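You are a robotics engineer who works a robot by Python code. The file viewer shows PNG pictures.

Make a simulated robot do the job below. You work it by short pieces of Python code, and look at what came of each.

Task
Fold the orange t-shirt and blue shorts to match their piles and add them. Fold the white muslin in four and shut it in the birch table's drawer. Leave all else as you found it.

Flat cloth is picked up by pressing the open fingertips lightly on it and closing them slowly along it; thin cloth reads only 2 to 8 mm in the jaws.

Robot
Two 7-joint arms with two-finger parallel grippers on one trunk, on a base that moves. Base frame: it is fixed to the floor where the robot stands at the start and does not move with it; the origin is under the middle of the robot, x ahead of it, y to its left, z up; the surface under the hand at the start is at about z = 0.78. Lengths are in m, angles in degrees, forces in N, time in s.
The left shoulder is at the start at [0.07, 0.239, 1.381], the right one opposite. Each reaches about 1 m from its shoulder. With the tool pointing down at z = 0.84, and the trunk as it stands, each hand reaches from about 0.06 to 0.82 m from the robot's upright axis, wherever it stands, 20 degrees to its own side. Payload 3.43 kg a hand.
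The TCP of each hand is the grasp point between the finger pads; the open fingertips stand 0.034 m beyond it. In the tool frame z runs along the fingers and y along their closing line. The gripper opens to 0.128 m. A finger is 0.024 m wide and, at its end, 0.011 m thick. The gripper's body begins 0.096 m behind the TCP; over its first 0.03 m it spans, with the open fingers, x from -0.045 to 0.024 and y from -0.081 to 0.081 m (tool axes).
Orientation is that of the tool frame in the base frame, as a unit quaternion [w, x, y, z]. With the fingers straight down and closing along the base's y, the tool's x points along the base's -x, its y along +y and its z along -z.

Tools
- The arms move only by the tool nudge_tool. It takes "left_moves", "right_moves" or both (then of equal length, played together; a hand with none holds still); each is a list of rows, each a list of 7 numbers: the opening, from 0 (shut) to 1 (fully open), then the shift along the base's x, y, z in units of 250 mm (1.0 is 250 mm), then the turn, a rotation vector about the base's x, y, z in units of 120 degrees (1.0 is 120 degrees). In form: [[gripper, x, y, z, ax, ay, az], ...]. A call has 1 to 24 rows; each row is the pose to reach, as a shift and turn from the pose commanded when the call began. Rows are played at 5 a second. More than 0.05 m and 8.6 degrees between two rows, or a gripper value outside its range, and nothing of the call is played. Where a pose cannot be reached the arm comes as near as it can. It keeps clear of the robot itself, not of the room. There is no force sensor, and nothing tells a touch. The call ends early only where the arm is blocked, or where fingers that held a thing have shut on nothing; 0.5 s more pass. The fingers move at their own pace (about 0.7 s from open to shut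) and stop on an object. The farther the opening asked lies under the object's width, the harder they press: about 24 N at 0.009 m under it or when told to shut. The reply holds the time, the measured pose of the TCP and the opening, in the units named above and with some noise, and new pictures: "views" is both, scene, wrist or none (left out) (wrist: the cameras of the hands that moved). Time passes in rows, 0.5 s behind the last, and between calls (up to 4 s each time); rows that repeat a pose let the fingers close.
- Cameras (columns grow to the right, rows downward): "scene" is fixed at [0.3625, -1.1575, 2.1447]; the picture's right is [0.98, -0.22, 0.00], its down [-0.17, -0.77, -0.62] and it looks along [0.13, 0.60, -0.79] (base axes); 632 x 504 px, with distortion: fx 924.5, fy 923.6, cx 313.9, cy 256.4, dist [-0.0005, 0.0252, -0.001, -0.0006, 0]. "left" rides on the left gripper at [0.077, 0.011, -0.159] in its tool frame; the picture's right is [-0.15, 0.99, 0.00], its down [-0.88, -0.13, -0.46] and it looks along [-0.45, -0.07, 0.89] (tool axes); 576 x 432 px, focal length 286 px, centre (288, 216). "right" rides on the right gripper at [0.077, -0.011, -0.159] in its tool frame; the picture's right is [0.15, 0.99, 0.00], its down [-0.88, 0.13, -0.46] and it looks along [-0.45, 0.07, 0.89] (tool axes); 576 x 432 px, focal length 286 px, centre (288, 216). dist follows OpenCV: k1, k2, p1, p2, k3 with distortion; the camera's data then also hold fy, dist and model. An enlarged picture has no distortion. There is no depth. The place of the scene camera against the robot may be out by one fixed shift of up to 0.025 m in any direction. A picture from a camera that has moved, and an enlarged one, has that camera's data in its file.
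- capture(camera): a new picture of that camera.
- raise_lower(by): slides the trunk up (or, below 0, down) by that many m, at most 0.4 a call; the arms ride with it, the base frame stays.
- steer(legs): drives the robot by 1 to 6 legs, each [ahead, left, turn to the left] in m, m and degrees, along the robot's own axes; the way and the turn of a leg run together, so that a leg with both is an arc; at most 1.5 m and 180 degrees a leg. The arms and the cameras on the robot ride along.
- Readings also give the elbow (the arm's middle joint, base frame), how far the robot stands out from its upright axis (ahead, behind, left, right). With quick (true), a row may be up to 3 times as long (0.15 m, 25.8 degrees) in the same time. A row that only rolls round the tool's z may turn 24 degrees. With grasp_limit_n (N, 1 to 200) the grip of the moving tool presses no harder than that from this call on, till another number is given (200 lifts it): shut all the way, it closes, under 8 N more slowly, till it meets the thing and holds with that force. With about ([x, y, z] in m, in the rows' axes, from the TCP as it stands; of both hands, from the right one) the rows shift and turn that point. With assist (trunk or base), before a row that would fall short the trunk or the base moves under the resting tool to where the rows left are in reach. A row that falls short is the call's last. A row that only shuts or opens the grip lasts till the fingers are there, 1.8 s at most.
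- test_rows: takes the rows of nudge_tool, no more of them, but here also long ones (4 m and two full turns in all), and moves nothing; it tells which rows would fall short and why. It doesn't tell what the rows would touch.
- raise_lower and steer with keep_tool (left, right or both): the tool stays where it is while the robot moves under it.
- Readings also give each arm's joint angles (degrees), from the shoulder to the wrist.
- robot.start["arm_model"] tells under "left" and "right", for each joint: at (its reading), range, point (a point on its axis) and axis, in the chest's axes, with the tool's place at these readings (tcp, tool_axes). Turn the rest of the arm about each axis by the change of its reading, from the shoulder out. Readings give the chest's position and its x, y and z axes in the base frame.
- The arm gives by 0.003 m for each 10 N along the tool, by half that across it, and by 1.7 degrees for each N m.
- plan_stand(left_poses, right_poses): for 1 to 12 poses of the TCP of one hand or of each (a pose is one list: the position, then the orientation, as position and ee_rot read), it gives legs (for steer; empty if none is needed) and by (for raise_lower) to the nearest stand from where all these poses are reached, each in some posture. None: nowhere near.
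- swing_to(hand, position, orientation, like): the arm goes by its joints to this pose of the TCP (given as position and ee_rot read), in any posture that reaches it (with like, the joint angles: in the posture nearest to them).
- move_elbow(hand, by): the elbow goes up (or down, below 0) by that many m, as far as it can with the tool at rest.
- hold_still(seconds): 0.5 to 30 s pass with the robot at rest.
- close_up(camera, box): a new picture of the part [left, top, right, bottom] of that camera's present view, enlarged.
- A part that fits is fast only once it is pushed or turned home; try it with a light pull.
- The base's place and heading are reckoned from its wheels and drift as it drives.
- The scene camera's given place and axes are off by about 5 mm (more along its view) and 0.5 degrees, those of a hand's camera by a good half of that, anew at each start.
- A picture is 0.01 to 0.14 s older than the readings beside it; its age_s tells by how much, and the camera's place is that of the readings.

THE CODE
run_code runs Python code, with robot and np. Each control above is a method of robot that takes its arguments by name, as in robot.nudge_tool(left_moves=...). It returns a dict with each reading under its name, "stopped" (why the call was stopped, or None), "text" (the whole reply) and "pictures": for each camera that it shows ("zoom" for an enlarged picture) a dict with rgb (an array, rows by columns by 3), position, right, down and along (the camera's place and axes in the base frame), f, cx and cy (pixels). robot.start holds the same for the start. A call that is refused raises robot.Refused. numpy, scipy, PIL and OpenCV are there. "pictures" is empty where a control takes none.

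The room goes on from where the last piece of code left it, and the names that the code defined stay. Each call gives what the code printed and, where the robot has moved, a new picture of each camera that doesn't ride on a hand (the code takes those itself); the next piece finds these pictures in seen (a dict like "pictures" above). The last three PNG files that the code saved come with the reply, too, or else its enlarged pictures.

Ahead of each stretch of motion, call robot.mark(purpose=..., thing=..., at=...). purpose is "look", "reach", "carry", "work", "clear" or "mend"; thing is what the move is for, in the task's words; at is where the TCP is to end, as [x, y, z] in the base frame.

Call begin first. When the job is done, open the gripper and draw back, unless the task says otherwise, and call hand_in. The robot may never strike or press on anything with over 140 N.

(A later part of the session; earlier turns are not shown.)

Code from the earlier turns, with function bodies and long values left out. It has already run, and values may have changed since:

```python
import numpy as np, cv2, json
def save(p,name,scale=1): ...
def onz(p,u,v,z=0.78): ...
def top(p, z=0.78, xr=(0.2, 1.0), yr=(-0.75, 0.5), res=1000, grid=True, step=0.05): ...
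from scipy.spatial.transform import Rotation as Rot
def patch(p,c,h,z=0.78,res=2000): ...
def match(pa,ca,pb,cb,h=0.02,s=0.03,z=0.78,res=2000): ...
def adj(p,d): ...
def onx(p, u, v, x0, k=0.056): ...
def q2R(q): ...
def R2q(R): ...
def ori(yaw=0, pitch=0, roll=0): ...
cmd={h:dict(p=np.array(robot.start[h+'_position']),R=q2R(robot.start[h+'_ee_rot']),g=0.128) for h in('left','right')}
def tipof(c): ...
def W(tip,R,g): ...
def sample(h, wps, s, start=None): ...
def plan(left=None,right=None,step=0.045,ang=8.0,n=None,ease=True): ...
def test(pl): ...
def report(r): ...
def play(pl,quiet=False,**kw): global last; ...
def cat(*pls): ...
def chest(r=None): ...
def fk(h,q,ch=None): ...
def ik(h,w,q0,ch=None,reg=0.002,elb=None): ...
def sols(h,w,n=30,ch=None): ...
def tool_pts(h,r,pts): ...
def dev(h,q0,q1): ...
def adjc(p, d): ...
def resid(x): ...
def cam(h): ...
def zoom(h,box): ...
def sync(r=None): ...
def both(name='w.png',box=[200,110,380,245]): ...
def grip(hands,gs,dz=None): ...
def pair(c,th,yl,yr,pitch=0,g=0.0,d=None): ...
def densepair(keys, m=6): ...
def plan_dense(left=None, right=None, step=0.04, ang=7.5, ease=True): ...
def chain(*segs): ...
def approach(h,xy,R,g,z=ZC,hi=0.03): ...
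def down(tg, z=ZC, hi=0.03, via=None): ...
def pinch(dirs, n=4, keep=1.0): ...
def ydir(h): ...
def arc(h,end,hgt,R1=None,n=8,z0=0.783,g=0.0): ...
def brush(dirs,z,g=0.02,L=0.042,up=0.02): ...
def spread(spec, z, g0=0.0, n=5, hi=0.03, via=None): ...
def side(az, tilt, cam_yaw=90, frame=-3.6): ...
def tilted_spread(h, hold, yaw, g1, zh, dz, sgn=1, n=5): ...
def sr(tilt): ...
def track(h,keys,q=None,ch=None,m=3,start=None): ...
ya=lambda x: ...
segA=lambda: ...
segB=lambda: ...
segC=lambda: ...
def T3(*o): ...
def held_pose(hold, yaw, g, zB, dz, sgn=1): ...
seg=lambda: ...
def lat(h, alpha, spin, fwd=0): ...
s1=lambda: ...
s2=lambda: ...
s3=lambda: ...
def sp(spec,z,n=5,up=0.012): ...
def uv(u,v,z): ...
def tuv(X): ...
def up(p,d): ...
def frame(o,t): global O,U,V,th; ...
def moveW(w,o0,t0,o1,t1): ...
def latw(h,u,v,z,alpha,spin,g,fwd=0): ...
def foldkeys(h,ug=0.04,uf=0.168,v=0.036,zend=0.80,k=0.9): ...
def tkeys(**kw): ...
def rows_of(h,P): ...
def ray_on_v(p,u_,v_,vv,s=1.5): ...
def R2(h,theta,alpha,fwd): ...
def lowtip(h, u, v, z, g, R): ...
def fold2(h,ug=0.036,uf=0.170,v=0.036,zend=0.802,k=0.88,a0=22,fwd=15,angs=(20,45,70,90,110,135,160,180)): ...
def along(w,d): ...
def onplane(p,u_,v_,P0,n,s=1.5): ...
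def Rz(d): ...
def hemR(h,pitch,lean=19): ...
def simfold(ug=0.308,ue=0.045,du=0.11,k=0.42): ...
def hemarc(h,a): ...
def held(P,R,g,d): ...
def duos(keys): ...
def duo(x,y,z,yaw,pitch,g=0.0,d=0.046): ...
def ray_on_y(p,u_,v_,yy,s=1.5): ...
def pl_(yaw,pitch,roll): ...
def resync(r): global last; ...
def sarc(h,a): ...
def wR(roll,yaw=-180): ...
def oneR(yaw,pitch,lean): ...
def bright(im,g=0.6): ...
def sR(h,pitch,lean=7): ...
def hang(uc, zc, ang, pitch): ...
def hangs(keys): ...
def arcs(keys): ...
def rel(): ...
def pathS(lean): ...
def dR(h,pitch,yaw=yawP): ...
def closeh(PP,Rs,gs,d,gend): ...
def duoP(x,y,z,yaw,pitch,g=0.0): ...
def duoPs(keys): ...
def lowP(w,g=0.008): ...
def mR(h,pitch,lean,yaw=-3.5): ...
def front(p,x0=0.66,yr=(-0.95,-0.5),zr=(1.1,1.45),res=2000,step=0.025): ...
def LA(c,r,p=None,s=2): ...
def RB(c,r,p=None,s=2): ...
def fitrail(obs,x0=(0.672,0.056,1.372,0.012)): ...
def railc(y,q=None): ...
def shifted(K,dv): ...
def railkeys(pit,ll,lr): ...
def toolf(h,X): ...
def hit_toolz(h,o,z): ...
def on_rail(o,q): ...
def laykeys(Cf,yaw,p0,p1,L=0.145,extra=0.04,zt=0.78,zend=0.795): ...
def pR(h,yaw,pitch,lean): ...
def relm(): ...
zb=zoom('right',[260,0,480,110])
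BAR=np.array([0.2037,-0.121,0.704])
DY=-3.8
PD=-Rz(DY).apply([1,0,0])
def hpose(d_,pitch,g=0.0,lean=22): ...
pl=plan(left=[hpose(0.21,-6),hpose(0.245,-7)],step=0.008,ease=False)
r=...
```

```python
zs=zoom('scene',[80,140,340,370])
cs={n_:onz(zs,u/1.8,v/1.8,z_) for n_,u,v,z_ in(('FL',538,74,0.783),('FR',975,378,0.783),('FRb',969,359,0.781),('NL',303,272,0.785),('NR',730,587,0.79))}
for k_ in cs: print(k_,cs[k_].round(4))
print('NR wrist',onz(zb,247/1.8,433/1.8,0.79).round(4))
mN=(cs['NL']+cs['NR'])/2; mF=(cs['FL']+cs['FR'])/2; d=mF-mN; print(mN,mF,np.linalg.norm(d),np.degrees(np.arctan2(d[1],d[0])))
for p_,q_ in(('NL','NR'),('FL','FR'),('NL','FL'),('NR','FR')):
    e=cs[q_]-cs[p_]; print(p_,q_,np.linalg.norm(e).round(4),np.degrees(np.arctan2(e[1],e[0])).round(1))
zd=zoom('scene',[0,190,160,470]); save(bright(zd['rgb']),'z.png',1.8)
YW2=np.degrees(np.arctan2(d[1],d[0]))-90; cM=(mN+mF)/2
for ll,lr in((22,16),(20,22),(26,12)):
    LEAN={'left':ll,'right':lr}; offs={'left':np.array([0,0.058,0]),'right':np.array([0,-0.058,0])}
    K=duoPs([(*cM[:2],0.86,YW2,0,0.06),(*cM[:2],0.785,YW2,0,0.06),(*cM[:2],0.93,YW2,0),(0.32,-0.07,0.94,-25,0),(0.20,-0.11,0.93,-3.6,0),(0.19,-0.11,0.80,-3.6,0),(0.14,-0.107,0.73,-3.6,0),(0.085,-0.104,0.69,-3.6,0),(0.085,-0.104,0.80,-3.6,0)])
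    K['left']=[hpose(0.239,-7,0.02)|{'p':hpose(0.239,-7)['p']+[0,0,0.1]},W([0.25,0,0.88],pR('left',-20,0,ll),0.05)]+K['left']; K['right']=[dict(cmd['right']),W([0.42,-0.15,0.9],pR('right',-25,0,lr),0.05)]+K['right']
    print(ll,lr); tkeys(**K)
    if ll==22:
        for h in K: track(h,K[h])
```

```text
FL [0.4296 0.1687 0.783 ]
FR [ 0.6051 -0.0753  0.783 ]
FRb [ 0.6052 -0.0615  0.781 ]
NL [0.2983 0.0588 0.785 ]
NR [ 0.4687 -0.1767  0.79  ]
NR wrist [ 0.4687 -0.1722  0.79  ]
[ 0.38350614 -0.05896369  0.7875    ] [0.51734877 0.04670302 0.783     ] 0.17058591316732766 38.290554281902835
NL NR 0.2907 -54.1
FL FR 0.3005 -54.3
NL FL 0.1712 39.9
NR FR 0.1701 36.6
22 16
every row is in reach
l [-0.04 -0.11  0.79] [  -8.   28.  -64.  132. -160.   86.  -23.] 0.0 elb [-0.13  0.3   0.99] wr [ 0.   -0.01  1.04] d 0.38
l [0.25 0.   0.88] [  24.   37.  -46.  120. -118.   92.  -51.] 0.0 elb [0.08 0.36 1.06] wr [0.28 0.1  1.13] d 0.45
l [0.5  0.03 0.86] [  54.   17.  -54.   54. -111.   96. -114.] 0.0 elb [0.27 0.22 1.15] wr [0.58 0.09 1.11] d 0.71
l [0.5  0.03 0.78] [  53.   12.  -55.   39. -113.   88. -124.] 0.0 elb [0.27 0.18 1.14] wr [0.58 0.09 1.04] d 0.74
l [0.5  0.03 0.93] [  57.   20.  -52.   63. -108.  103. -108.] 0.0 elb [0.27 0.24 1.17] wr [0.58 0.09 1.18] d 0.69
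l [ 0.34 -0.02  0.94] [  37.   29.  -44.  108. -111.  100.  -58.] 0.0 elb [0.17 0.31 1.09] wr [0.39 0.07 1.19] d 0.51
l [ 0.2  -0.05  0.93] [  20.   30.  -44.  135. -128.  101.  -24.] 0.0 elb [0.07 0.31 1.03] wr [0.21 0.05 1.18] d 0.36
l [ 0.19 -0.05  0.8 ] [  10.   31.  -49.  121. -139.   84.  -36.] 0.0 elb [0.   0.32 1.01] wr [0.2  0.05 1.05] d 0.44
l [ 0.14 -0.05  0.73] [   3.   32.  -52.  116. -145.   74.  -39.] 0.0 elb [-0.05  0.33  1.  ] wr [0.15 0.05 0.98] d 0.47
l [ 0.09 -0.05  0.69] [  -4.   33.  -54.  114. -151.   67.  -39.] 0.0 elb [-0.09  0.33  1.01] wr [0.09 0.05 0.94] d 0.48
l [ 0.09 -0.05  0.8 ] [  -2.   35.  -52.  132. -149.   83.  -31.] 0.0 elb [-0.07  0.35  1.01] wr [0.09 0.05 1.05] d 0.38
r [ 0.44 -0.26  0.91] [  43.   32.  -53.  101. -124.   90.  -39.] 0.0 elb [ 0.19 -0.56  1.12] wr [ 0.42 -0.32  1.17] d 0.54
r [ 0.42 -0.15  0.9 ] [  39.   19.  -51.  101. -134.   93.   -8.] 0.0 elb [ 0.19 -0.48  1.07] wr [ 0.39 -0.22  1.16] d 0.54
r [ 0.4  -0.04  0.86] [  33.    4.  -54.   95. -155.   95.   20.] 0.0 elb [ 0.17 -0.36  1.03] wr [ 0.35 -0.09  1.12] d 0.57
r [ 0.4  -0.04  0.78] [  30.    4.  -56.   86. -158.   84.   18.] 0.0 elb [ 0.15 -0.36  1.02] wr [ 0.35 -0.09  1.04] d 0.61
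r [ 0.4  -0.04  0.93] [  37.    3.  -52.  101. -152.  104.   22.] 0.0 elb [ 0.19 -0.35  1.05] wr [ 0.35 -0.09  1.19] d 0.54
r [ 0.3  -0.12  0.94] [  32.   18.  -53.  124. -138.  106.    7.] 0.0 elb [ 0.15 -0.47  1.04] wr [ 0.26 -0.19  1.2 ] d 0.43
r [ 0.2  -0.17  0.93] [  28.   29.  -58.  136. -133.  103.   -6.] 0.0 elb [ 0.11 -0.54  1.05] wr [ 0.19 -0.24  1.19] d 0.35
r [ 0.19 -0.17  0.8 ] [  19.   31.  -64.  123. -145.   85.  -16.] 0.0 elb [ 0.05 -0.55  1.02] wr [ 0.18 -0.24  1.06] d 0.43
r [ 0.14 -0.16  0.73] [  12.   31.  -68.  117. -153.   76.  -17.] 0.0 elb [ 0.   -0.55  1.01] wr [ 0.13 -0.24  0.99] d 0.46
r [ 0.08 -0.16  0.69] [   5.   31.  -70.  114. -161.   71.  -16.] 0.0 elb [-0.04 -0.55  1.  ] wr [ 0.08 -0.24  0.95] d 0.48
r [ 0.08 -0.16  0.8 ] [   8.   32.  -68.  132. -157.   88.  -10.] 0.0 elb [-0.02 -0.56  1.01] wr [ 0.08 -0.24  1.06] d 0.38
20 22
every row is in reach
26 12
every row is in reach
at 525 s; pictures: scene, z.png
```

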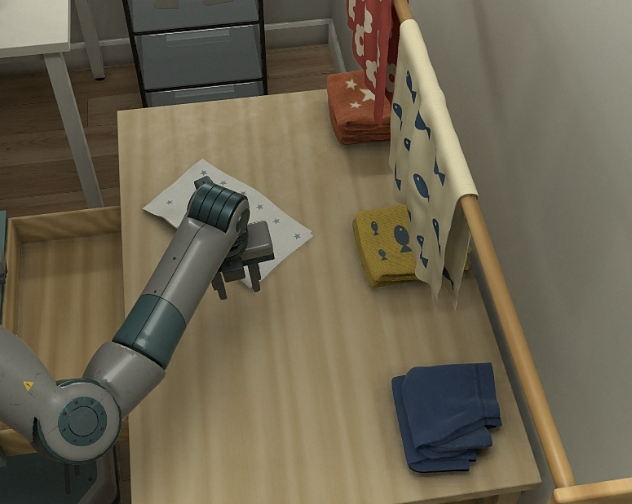

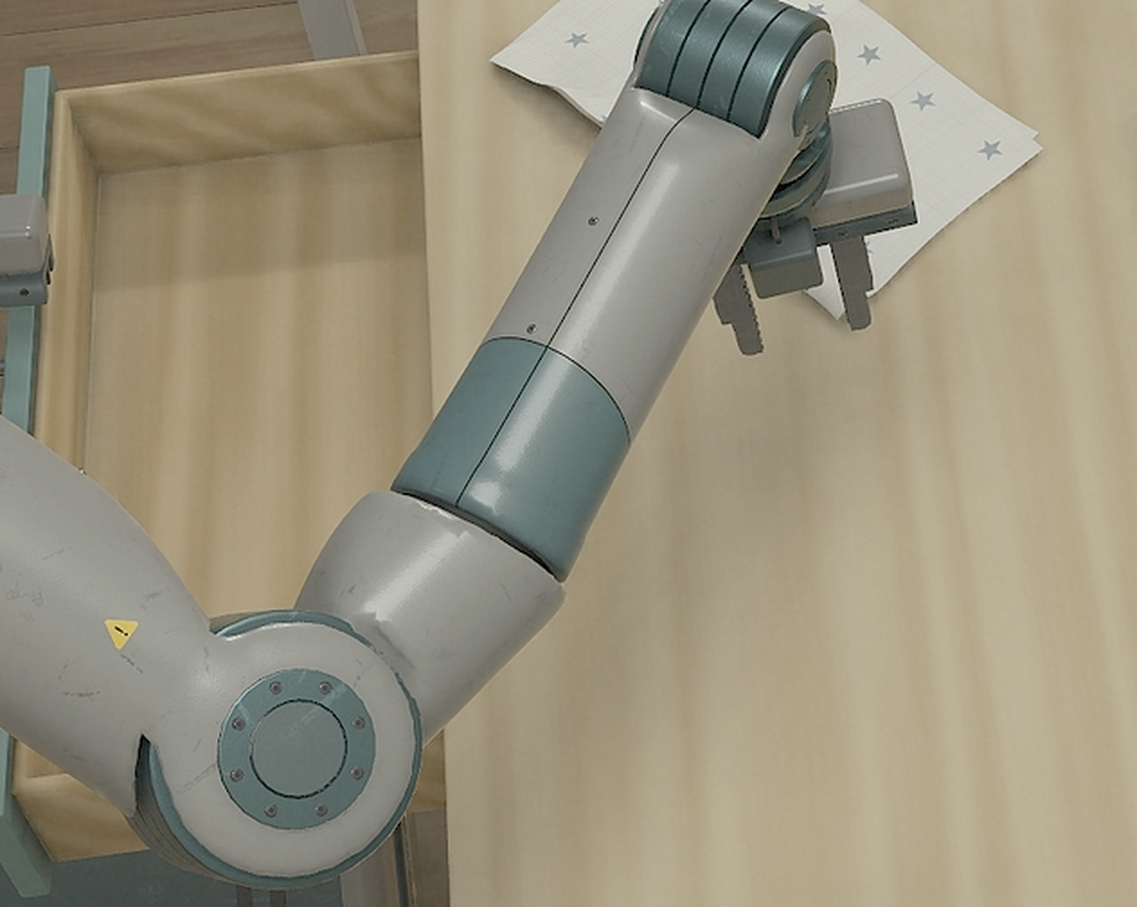

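```python
LEAN={'left':17,'right':20}; offs={'left':np.array([0,0.055,0]),'right':np.array([0,-0.055,0])}
YW2=-52.5; cM=np.array([0.4503,-0.0035]); GM=0.06
Hh=duoP(*cM,0.845,YW2,0,GM)
w0=hpose(0.2395,-7,0.0); w1=hpose(0.2405,-7,0.02); axh=w1['R'].apply([0,0,1])
def off(w,dv,g=None): return dict(p=w['p']+np.array(dv),R=w['R'],g=w['g'] if g is None else g)
pl=chain(lambda:{'left':[w0,w1]},
         lambda:plan(left=[off(w1,-axh*0.035+PD*0.004),W([-0.02,-0.07,0.80],pR('left',-5,-6,21),0.03),W([0.17,0.01,0.87],pR('left',-20,-2,19),0.05),W([0.38,0.07,0.885],pR('left',-42,0,17),GM),Hh['left']],
                     right=[dict(cmd['right']),W([0.438,-0.25,0.908],pR('right',-3,5,12),0.045),W([0.425,-0.19,0.90],pR('right',-20,3,15),0.05),W([0.405,-0.09,0.88],pR('right',-42,1,19),GM),Hh['right']]))
r=test(pl)
if 'every row' in r['text']:
    robot.mark(purpose='reach',thing='white muslin',at=pl['left'][-1]['p'].round(3).tolist())
    r=play(pl)
    s=cam('scene'); a=cam('left');b=cam('right')
    save(np.hstack([a['rgb'],b['rgb']]),'w.png',1.4)
    save(np.hstack([top(p_,0.783,(0.26,0.66),(-0.22,0.2),1900,step=0.05) for p_ in(a,b)]),'t.png')
    zd=zoom('scene',[0,190,160,470]); save(bright(zd['rgb']),'z.png',1.5)
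```

```text
19 rows: every row is in reach
left tip [0.4938 0.0321 0.8442] err mm [-0.   2.2 -0.8] deg 0.3 gap 0.0594 elbow [0.255, 0.236, 1.143] q [52.4, 19.3, -56.9, 60.8, -113.3, 93.1, -110.3]
right tip [ 0.4072 -0.0353  0.8451] err mm [0.7 1.9 0.2] deg 0.6 gap 0.0602 elbow [0.18, -0.388, 1.043] q [36.0, 7.8, -62.6, 95.5, -153.5, 87.1, 27.6]
t 529.1 stopped None chest [-0.148, -0.118, 1.3804]
at 529 s; pictures: scene, w.png, t.png, z.png
```

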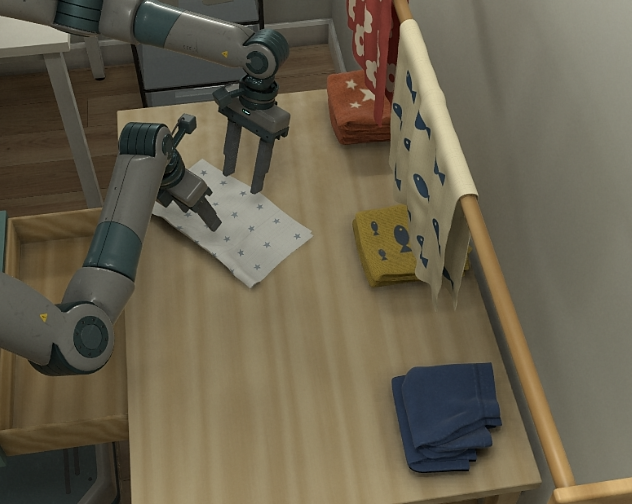

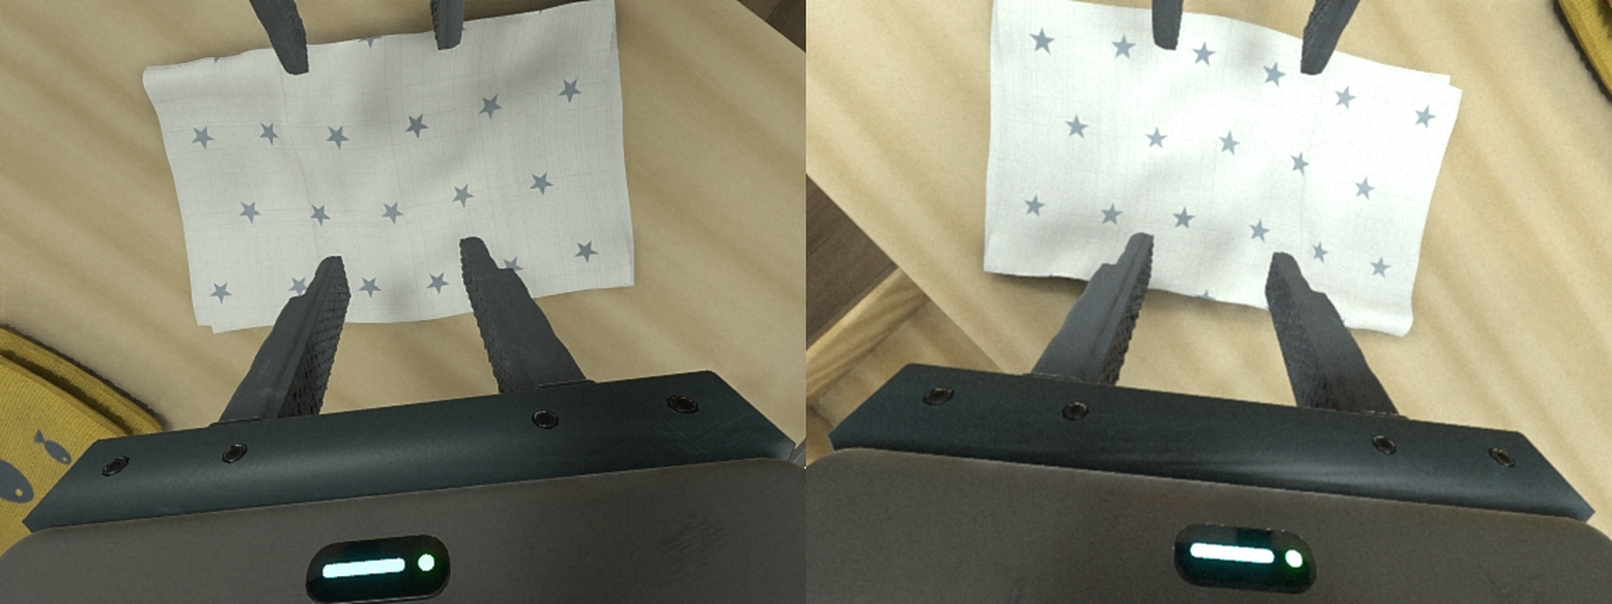

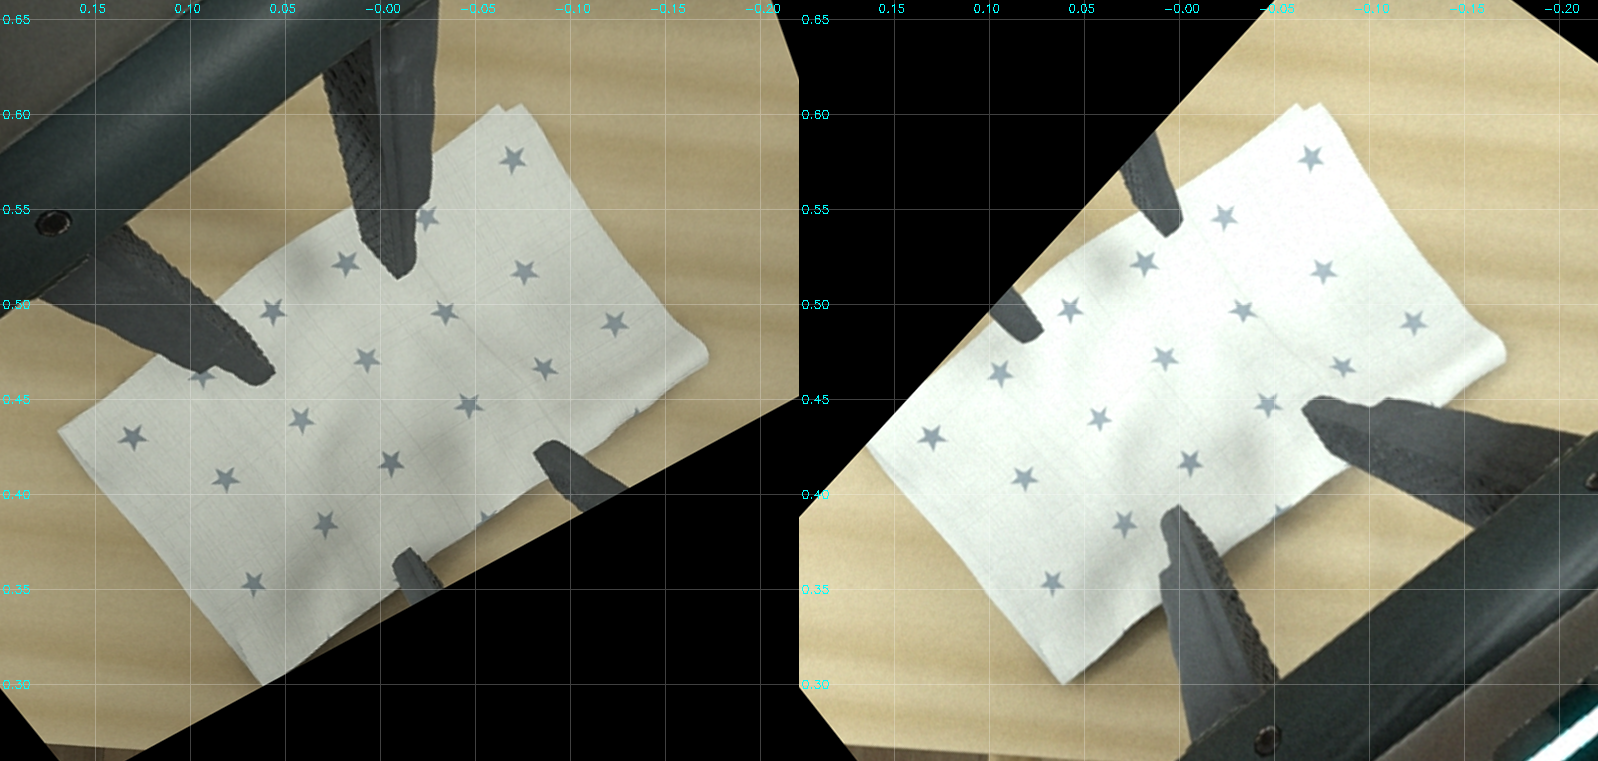

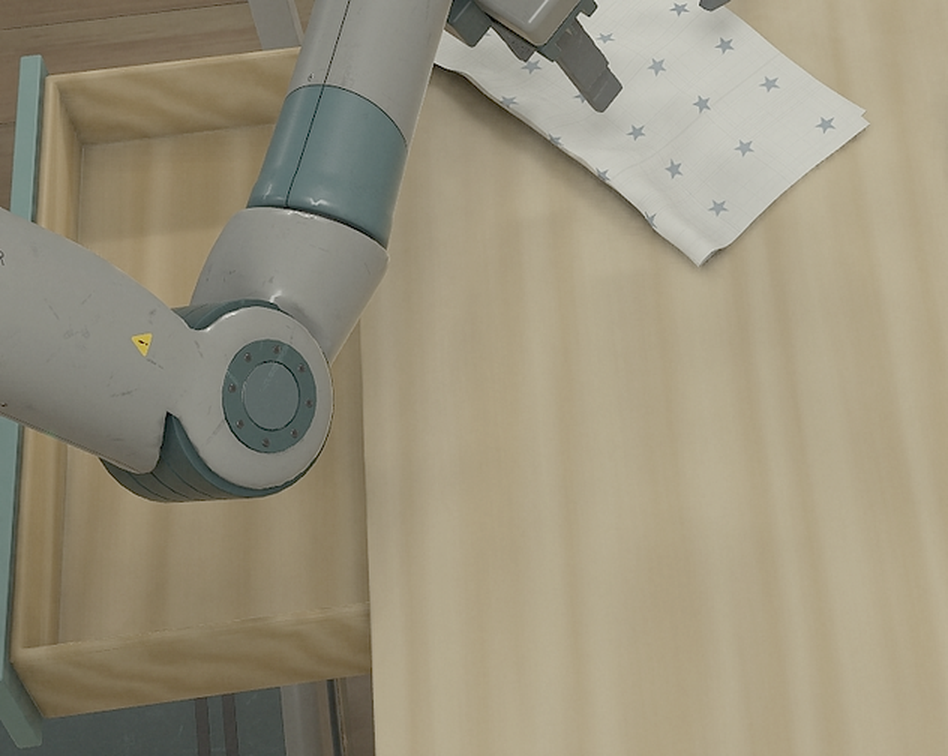

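```python
YW2=-52.2; cM=np.array([0.4525,-0.0025])
D0=duoP(*cM,0.782,YW2,0,GM)
pl=down({h:(tipof(D0[h])[:2],D0[h]['R'],GM,0.7818 if h=='left' else 0.782) for h in D0},hi=0.03)
r=test(pl)
if 'every row' in r['text']:
    robot.mark(purpose='reach',thing='white muslin',at=pl['left'][-1]['p'].round(3).tolist())
    r=play(pl)
    a=cam('left');b=cam('right'); save(np.hstack([a['rgb'],b['rgb']]),'w.png',1.4)
```

```text
5 rows: every row is in reach
left tip [0.4967 0.0326 0.7851] err mm [0.8 1.5 3.3] deg 0.2 gap 0.0594 elbow [0.255, 0.208, 1.132] q [51.3, 15.6, -58.6, 49.2, -114.2, 86.1, -117.1]
right tip [ 0.4091 -0.0345  0.7857] err mm [0.  1.8 3.8] deg 0.3 gap 0.0599 elbow [0.165, -0.384, 1.032] q [33.6, 7.2, -64.4, 87.4, -155.6, 78.3, 25.7]
t 530.7 stopped None chest [-0.1501, -0.1188, 1.3807]
at 531 s; pictures: scene, w.png
```

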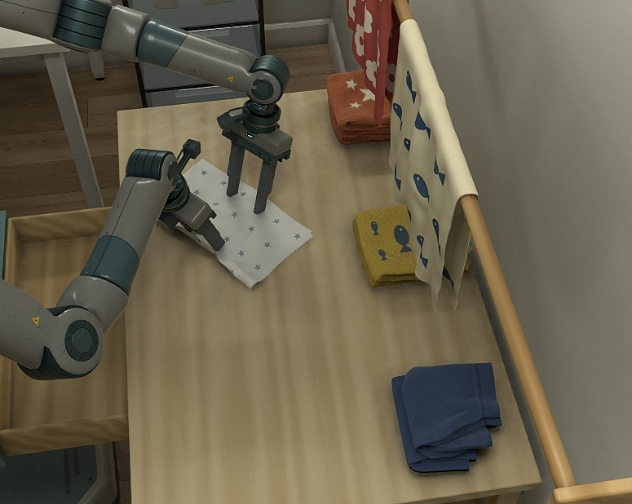

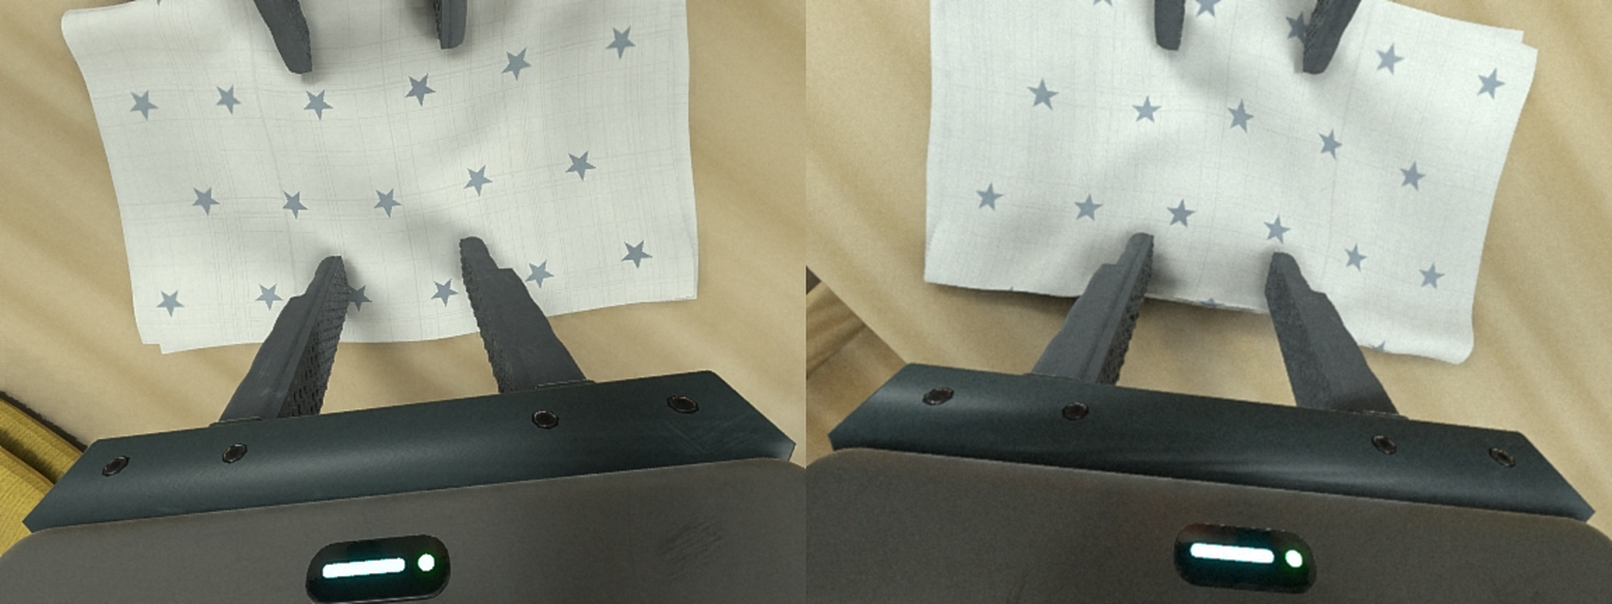

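```python
robot.mark(purpose='work',thing='white muslin',at=cmd['left']['p'].round(3).tolist())
r=play(pinch({'left':None,'right':None},n=7))
a=cam('left');b=cam('right'); save(np.hstack([a['rgb'],b['rgb']]),'w.png',1.4)
zs=zoom('scene',[130,130,340,310]); save(zs,'z.png',1.6)
```

```text
left tip [0.4976 0.0317 0.7851] err mm [1.7 0.7 3.3] deg 0.3 gap 0.0111 elbow [0.256, 0.208, 1.132] q [51.3, 15.5, -58.6, 49.0, -114.1, 86.0, -117.1]
right tip [ 0.4098 -0.0345  0.7859] err mm [0.6 1.7 3.9] deg 0.3 gap 0.0116 elbow [0.165, -0.384, 1.032] q [33.6, 7.3, -64.4, 87.6, -155.7, 78.0, 25.6]
t 533.6 stopped None chest [-0.1499, -0.1189, 1.3805]
at 534 s; pictures: scene, w.png, z.png
```

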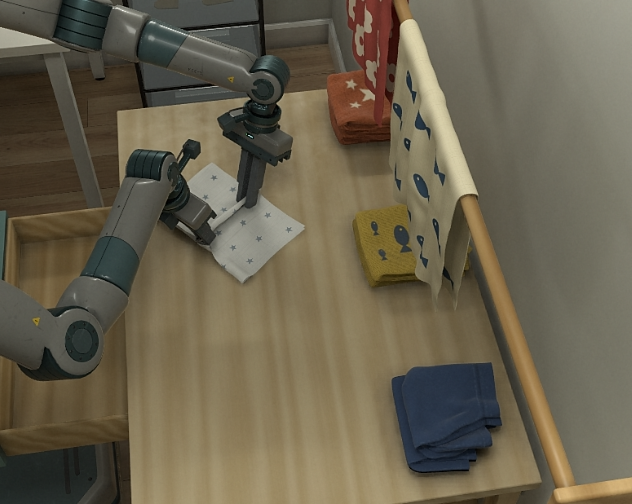

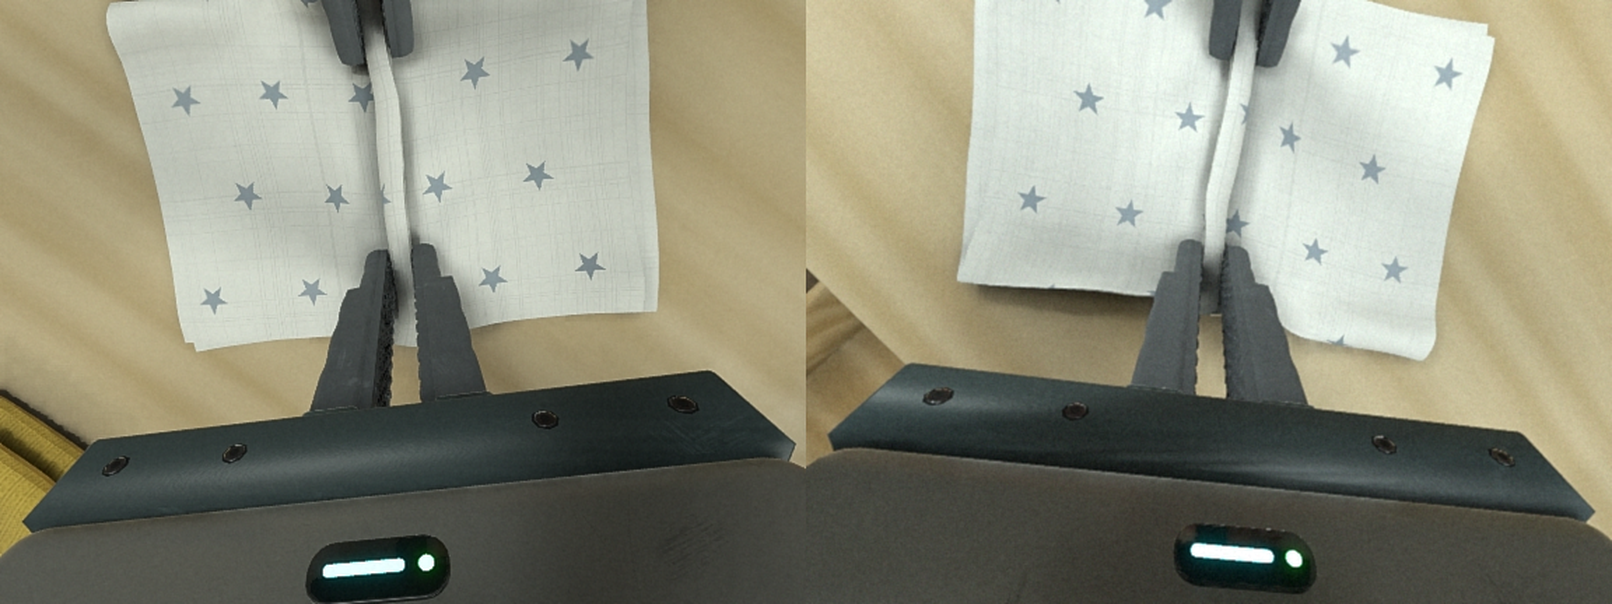

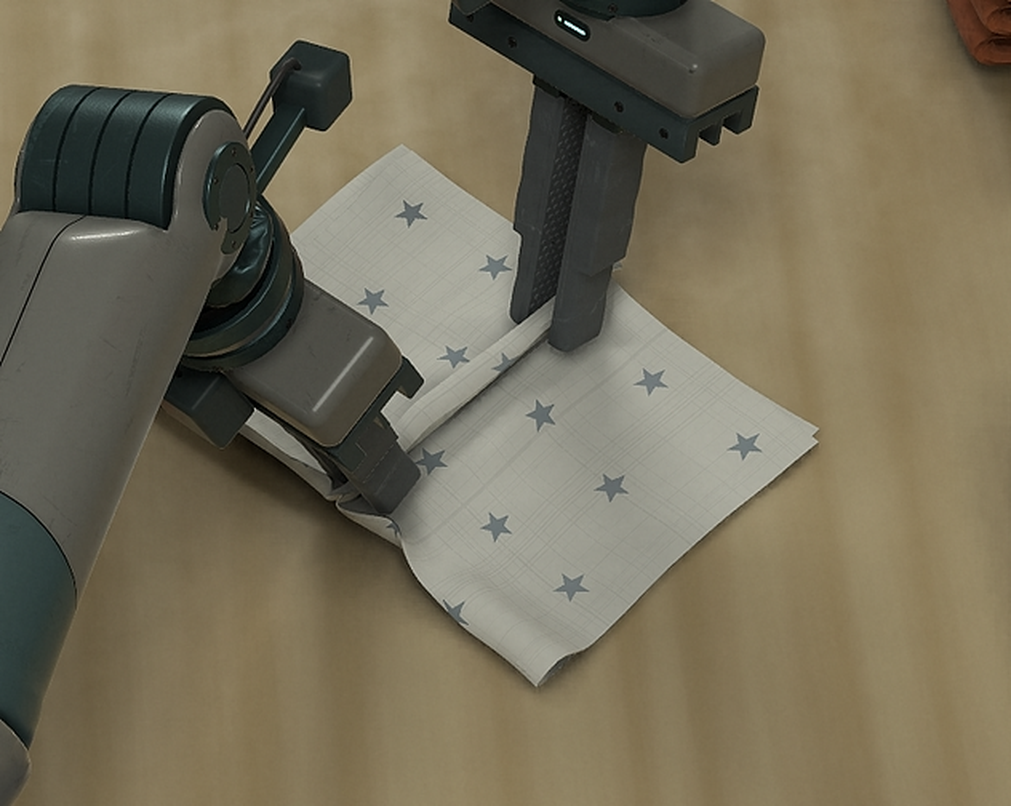

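```python
pl=chain(lambda:plan(**duoPs([(*cM,0.805,YW2,0)]),step=0.008,ease=False),
         lambda:plan(**duoPs([(*cM,0.86,YW2,0),(0.448,-0.005,0.92,YW2+2,0),(0.425,-0.018,0.945,YW2+8,0)]),step=0.025))
r=test(pl)
if 'every row' in r['text']:
    robot.mark(purpose='work',thing='white muslin',at=pl['left'][-1]['p'].round(3).tolist())
    r=play(pl)
    a=cam('left');b=cam('right'); save(np.hstack([a['rgb'],b['rgb']]),'w.png',1.4)
    zs=zoom('scene',[130,100,340,280]); save(bright(zs['rgb'],0.8),'z.png',1.6)
```

```text
11 rows: every row is in reach
left tip [0.4638 0.0233 0.9446] err mm [ 0.5  1.9 -0.4] deg 0.3 gap 0.0105 elbow [0.248, 0.284, 1.162] q [53.7, 25.9, -53.9, 81.7, -107.8, 100.7, -88.8]
right tip [ 0.3875 -0.0562  0.9451] err mm [1.  1.3 0.2] deg 0.2 gap 0.0113 elbow [0.22, -0.425, 1.085] q [43.7, 12.7, -62.6, 109.6, -141.7, 96.4, 27.7]
t 536.6 stopped None chest [-0.1477, -0.1181, 1.3811]
at 537 s; pictures: scene, w.png, z.png
```

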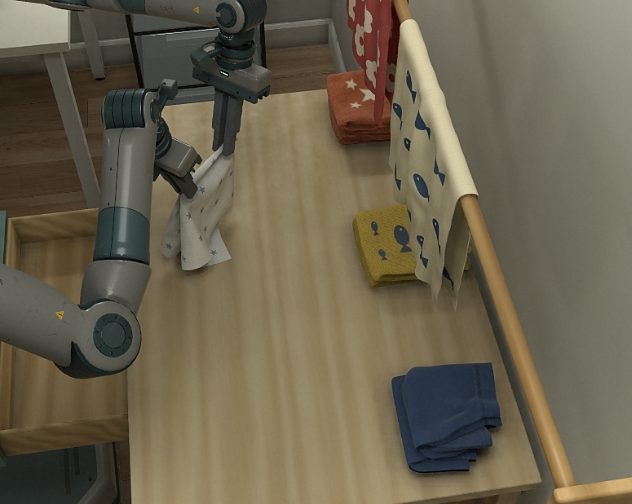

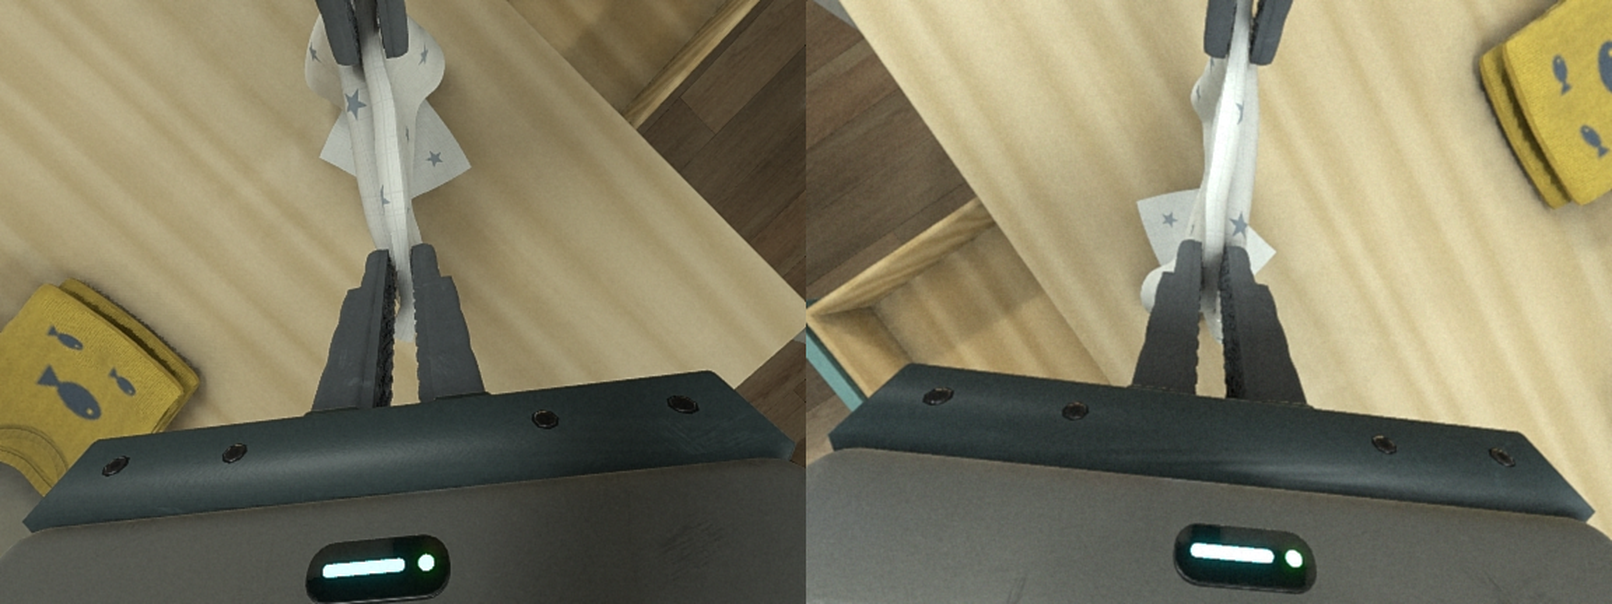

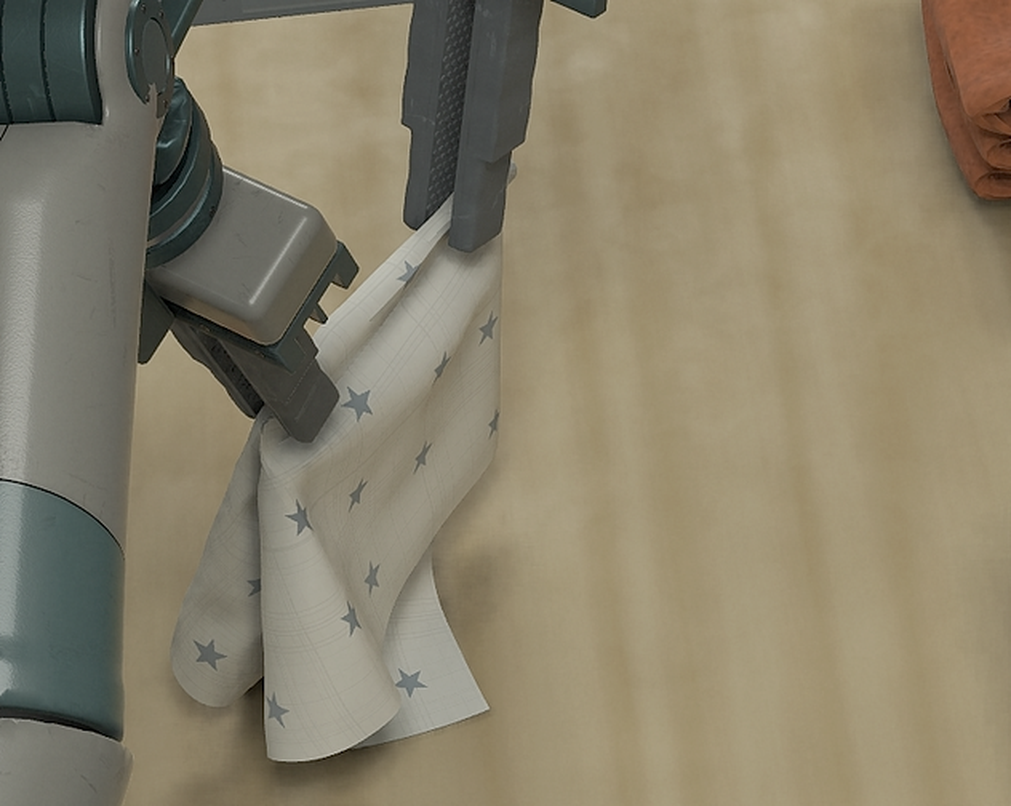

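```python
za=zoom('left',[190,0,380,170]); zb=zoom('right',[200,90,380,260])
save(np.hstack([za['rgb'],zb['rgb']]),'w.png',1.4)
zs=zoom('scene',[145,140,265,280]); save(bright(zs['rgb'],0.8),'z.png',1.9)
c1=T3((a,320,157,1.4),(b,1277-806,251,1.4)); c2=T3((a,471,168,1.4),(b,1138-806,200,1.4))
```

```text
[ 0.4469 -0.0918  0.7896] [0.001 0.001]
[0.373  0.0181 0.786 ] [0.0007 0.0007]
at 537 s; pictures: w.png, z.png
```

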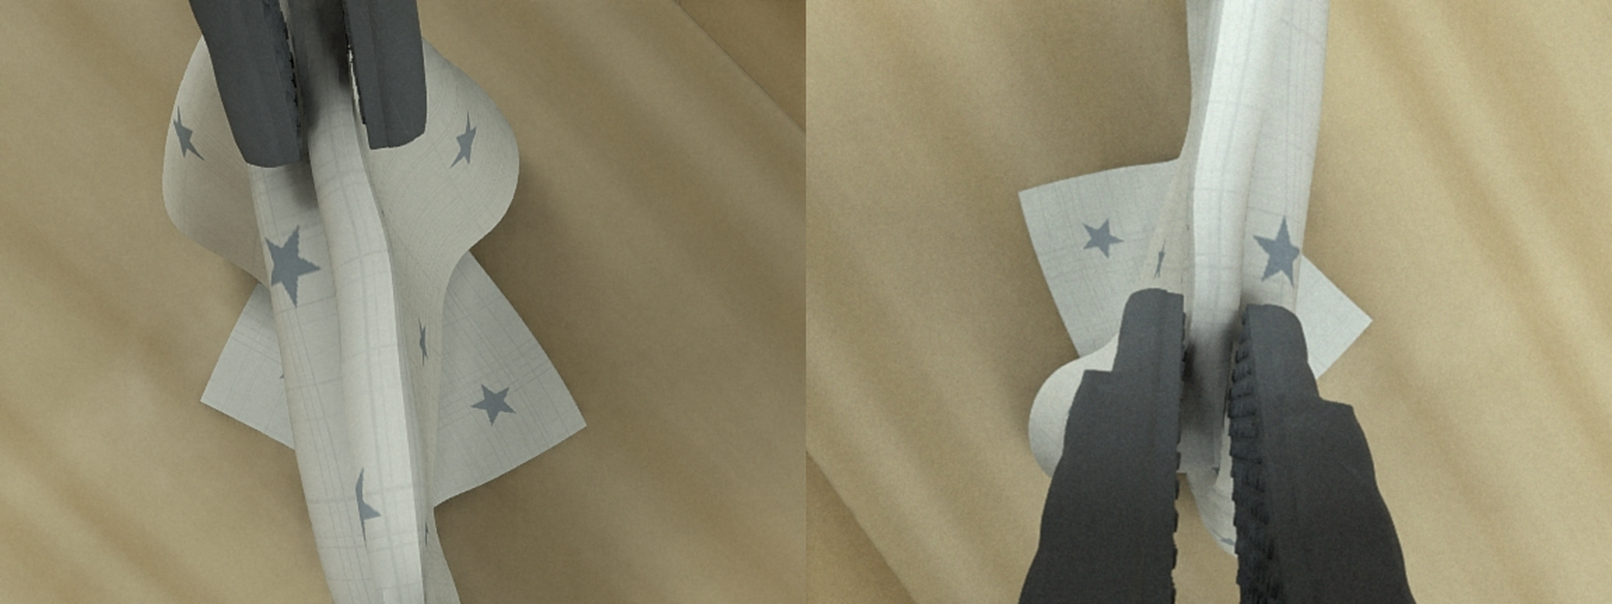

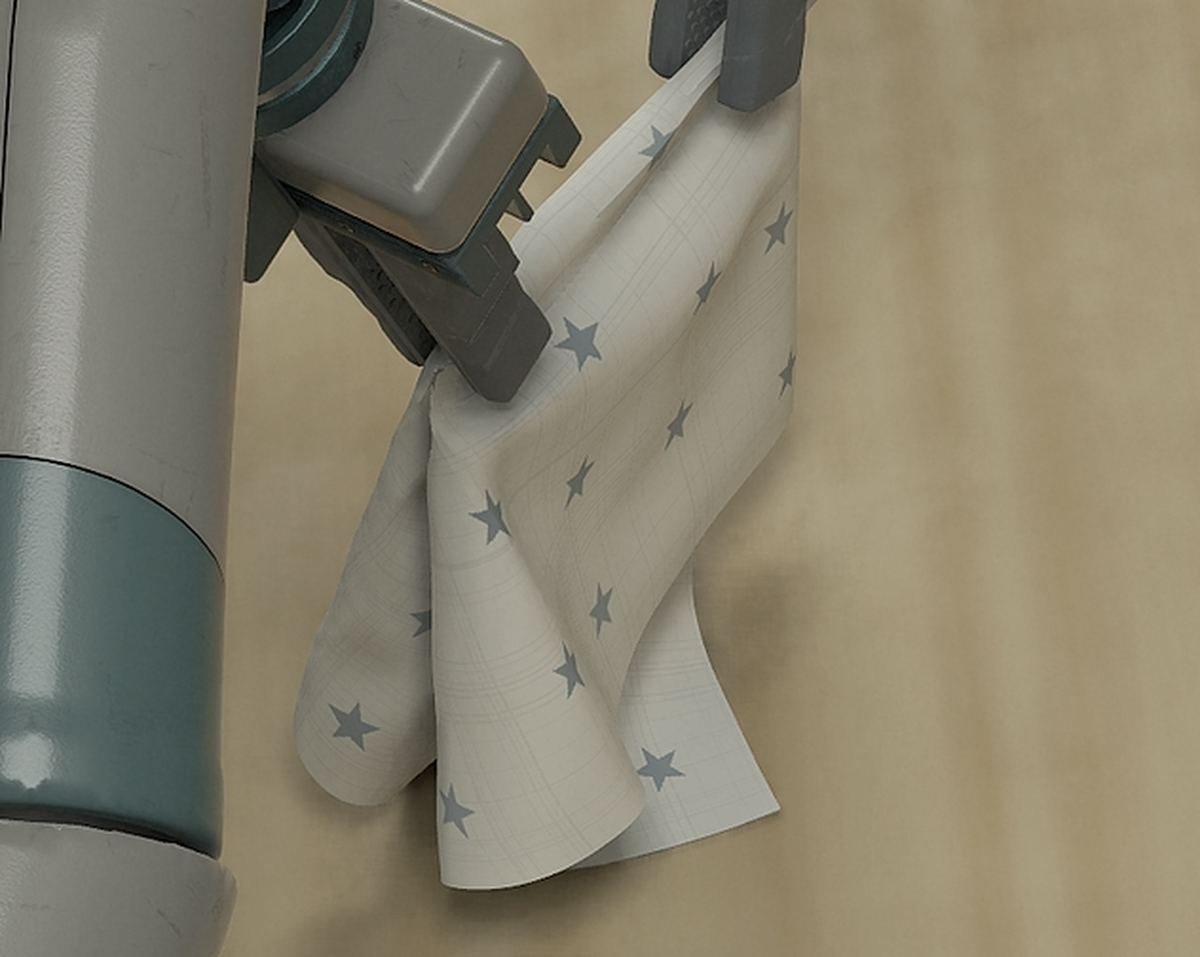

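```python
def duoT(x,y,z,yaw,tilt,pitch=0,g=0.0,f=1.0):
    out={}
    for h in offs:
        Rt=Rz(yaw)*Rot.from_rotvec([np.radians(tilt),0,0]); Ro=Rz(yaw)*Rot.from_rotvec([np.radians(tilt*f),0,0])
        out[h]=W(np.array([x,y,z])+Rt.apply(offs[h]),Ro*dR(h,pitch,0),g)
    return out
def duoTs(keys,**kw):
    L_=[duoT(*k,**kw) for k in keys]; return {h:[k[h] for k in L_] for h in offs}
kr=[(0.409,-0.05,0.912,-32,13),(0.402,-0.095,0.868,-18,24),(0.404,-0.14,0.828,-6,25),(0.41,-0.18,0.803,0,11),(0.414,-0.205,0.791,2,0)]
K=duoTs(kr)
for h in K: track(h,K[h])
pl=plan(**K,step=0.018,ang=5); r=test(pl)
```

```text
l [ 0.44 -0.    0.92] [  50.   24.  -58.   94. -122.  101.  -65.] 0.0 elb [0.24 0.27 1.14] wr [0.45 0.01 1.19] d 0.57
l [ 0.42 -0.05  0.89] [  48.   16.  -64.   94. -135.  107.  -45.] 0.0 elb [0.24 0.21 1.11] wr [ 0.41 -0.08  1.16] d 0.57
l [ 0.41 -0.09  0.85] [  45.    9.  -65.   86. -140.  106.  -34.] 0.0 elb [0.23 0.16 1.09] wr [ 0.41 -0.13  1.12] d 0.61
l [ 0.41 -0.13  0.81] [  40.   10.  -59.   84. -138.   93.  -34.] 0.0 elb [0.2  0.17 1.06] wr [ 0.41 -0.1   1.08] d 0.62
l [ 0.41 -0.15  0.79] [  35.   11.  -55.   82. -135.   82.  -38.] 0.0 elb [0.18 0.18 1.04] wr [ 0.41 -0.07  1.05] d 0.62
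r [ 0.38 -0.1   0.9 ] [  35.   26.  -62.  113. -141.   71.   11.] 0.0 elb [ 0.16 -0.52  1.07] wr [ 0.3  -0.22  1.13] d 0.48
r [ 0.39 -0.14  0.85] [  32.   36.  -64.  102. -120.   45.  -23.] 0.0 elb [ 0.12 -0.59  1.08] wr [ 0.33 -0.32  1.04] d 0.54
r [ 0.4  -0.19  0.8 ] [ 34.  37. -63.  87. -94.  47. -59.] 0.0 elb [ 0.13 -0.59  1.09] wr [ 0.38 -0.38  1.  ] d 0.60
r [ 0.41 -0.23  0.79] [  41.   36.  -68.   86. -102.   57.  -55.] 0.0 elb [ 0.16 -0.59  1.12] wr [ 0.41 -0.37  1.02] d 0.61
r [ 0.42 -0.26  0.79] [  45.   36.  -72.   87. -110.   64.  -48.] 0.0 elb [ 0.18 -0.58  1.13] wr [ 0.42 -0.35  1.04] d 0.60
19 rows: every row is in reach
at 537 s; pictures: scene
```

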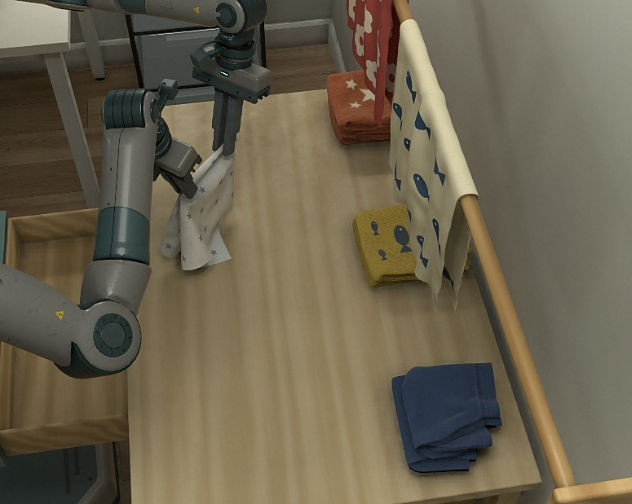

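```python
pl=plan(**duoTs(kr[:3]),step=0.018,ang=5)
robot.mark(purpose='mend',thing='white muslin',at=pl['left'][-1]['p'].round(3).tolist())
r=play(pl)
a=cam('left');b=cam('right'); save(np.hstack([a['rgb'],b['rgb']]),'w.png',1.4)
zs=zoom('scene',[120,170,340,370]); save(bright(zs['rgb'],0.8),'z.png',1.6)
```

```text
left tip [ 0.4098 -0.0887  0.8505] err mm [ 0.7  1.8 -0.7] deg 0.2 gap 0.0022 elbow [0.257, 0.181, 1.127] q [52.1, 12.4, -75.5, 87.0, -130.7, 99.1, -27.2]
right tip [ 0.3993 -0.188   0.8048] err mm [0.6 1.6 0.1] deg 0.2 gap 0.0111 elbow [0.138, -0.595, 1.1] q [36.2, 37.3, -66.8, 88.0, -93.0, 44.2, -57.3]
t 540.9 stopped None chest [-0.1482, -0.1203, 1.3815]
at 541 s; pictures: scene, w.png, z.png
```

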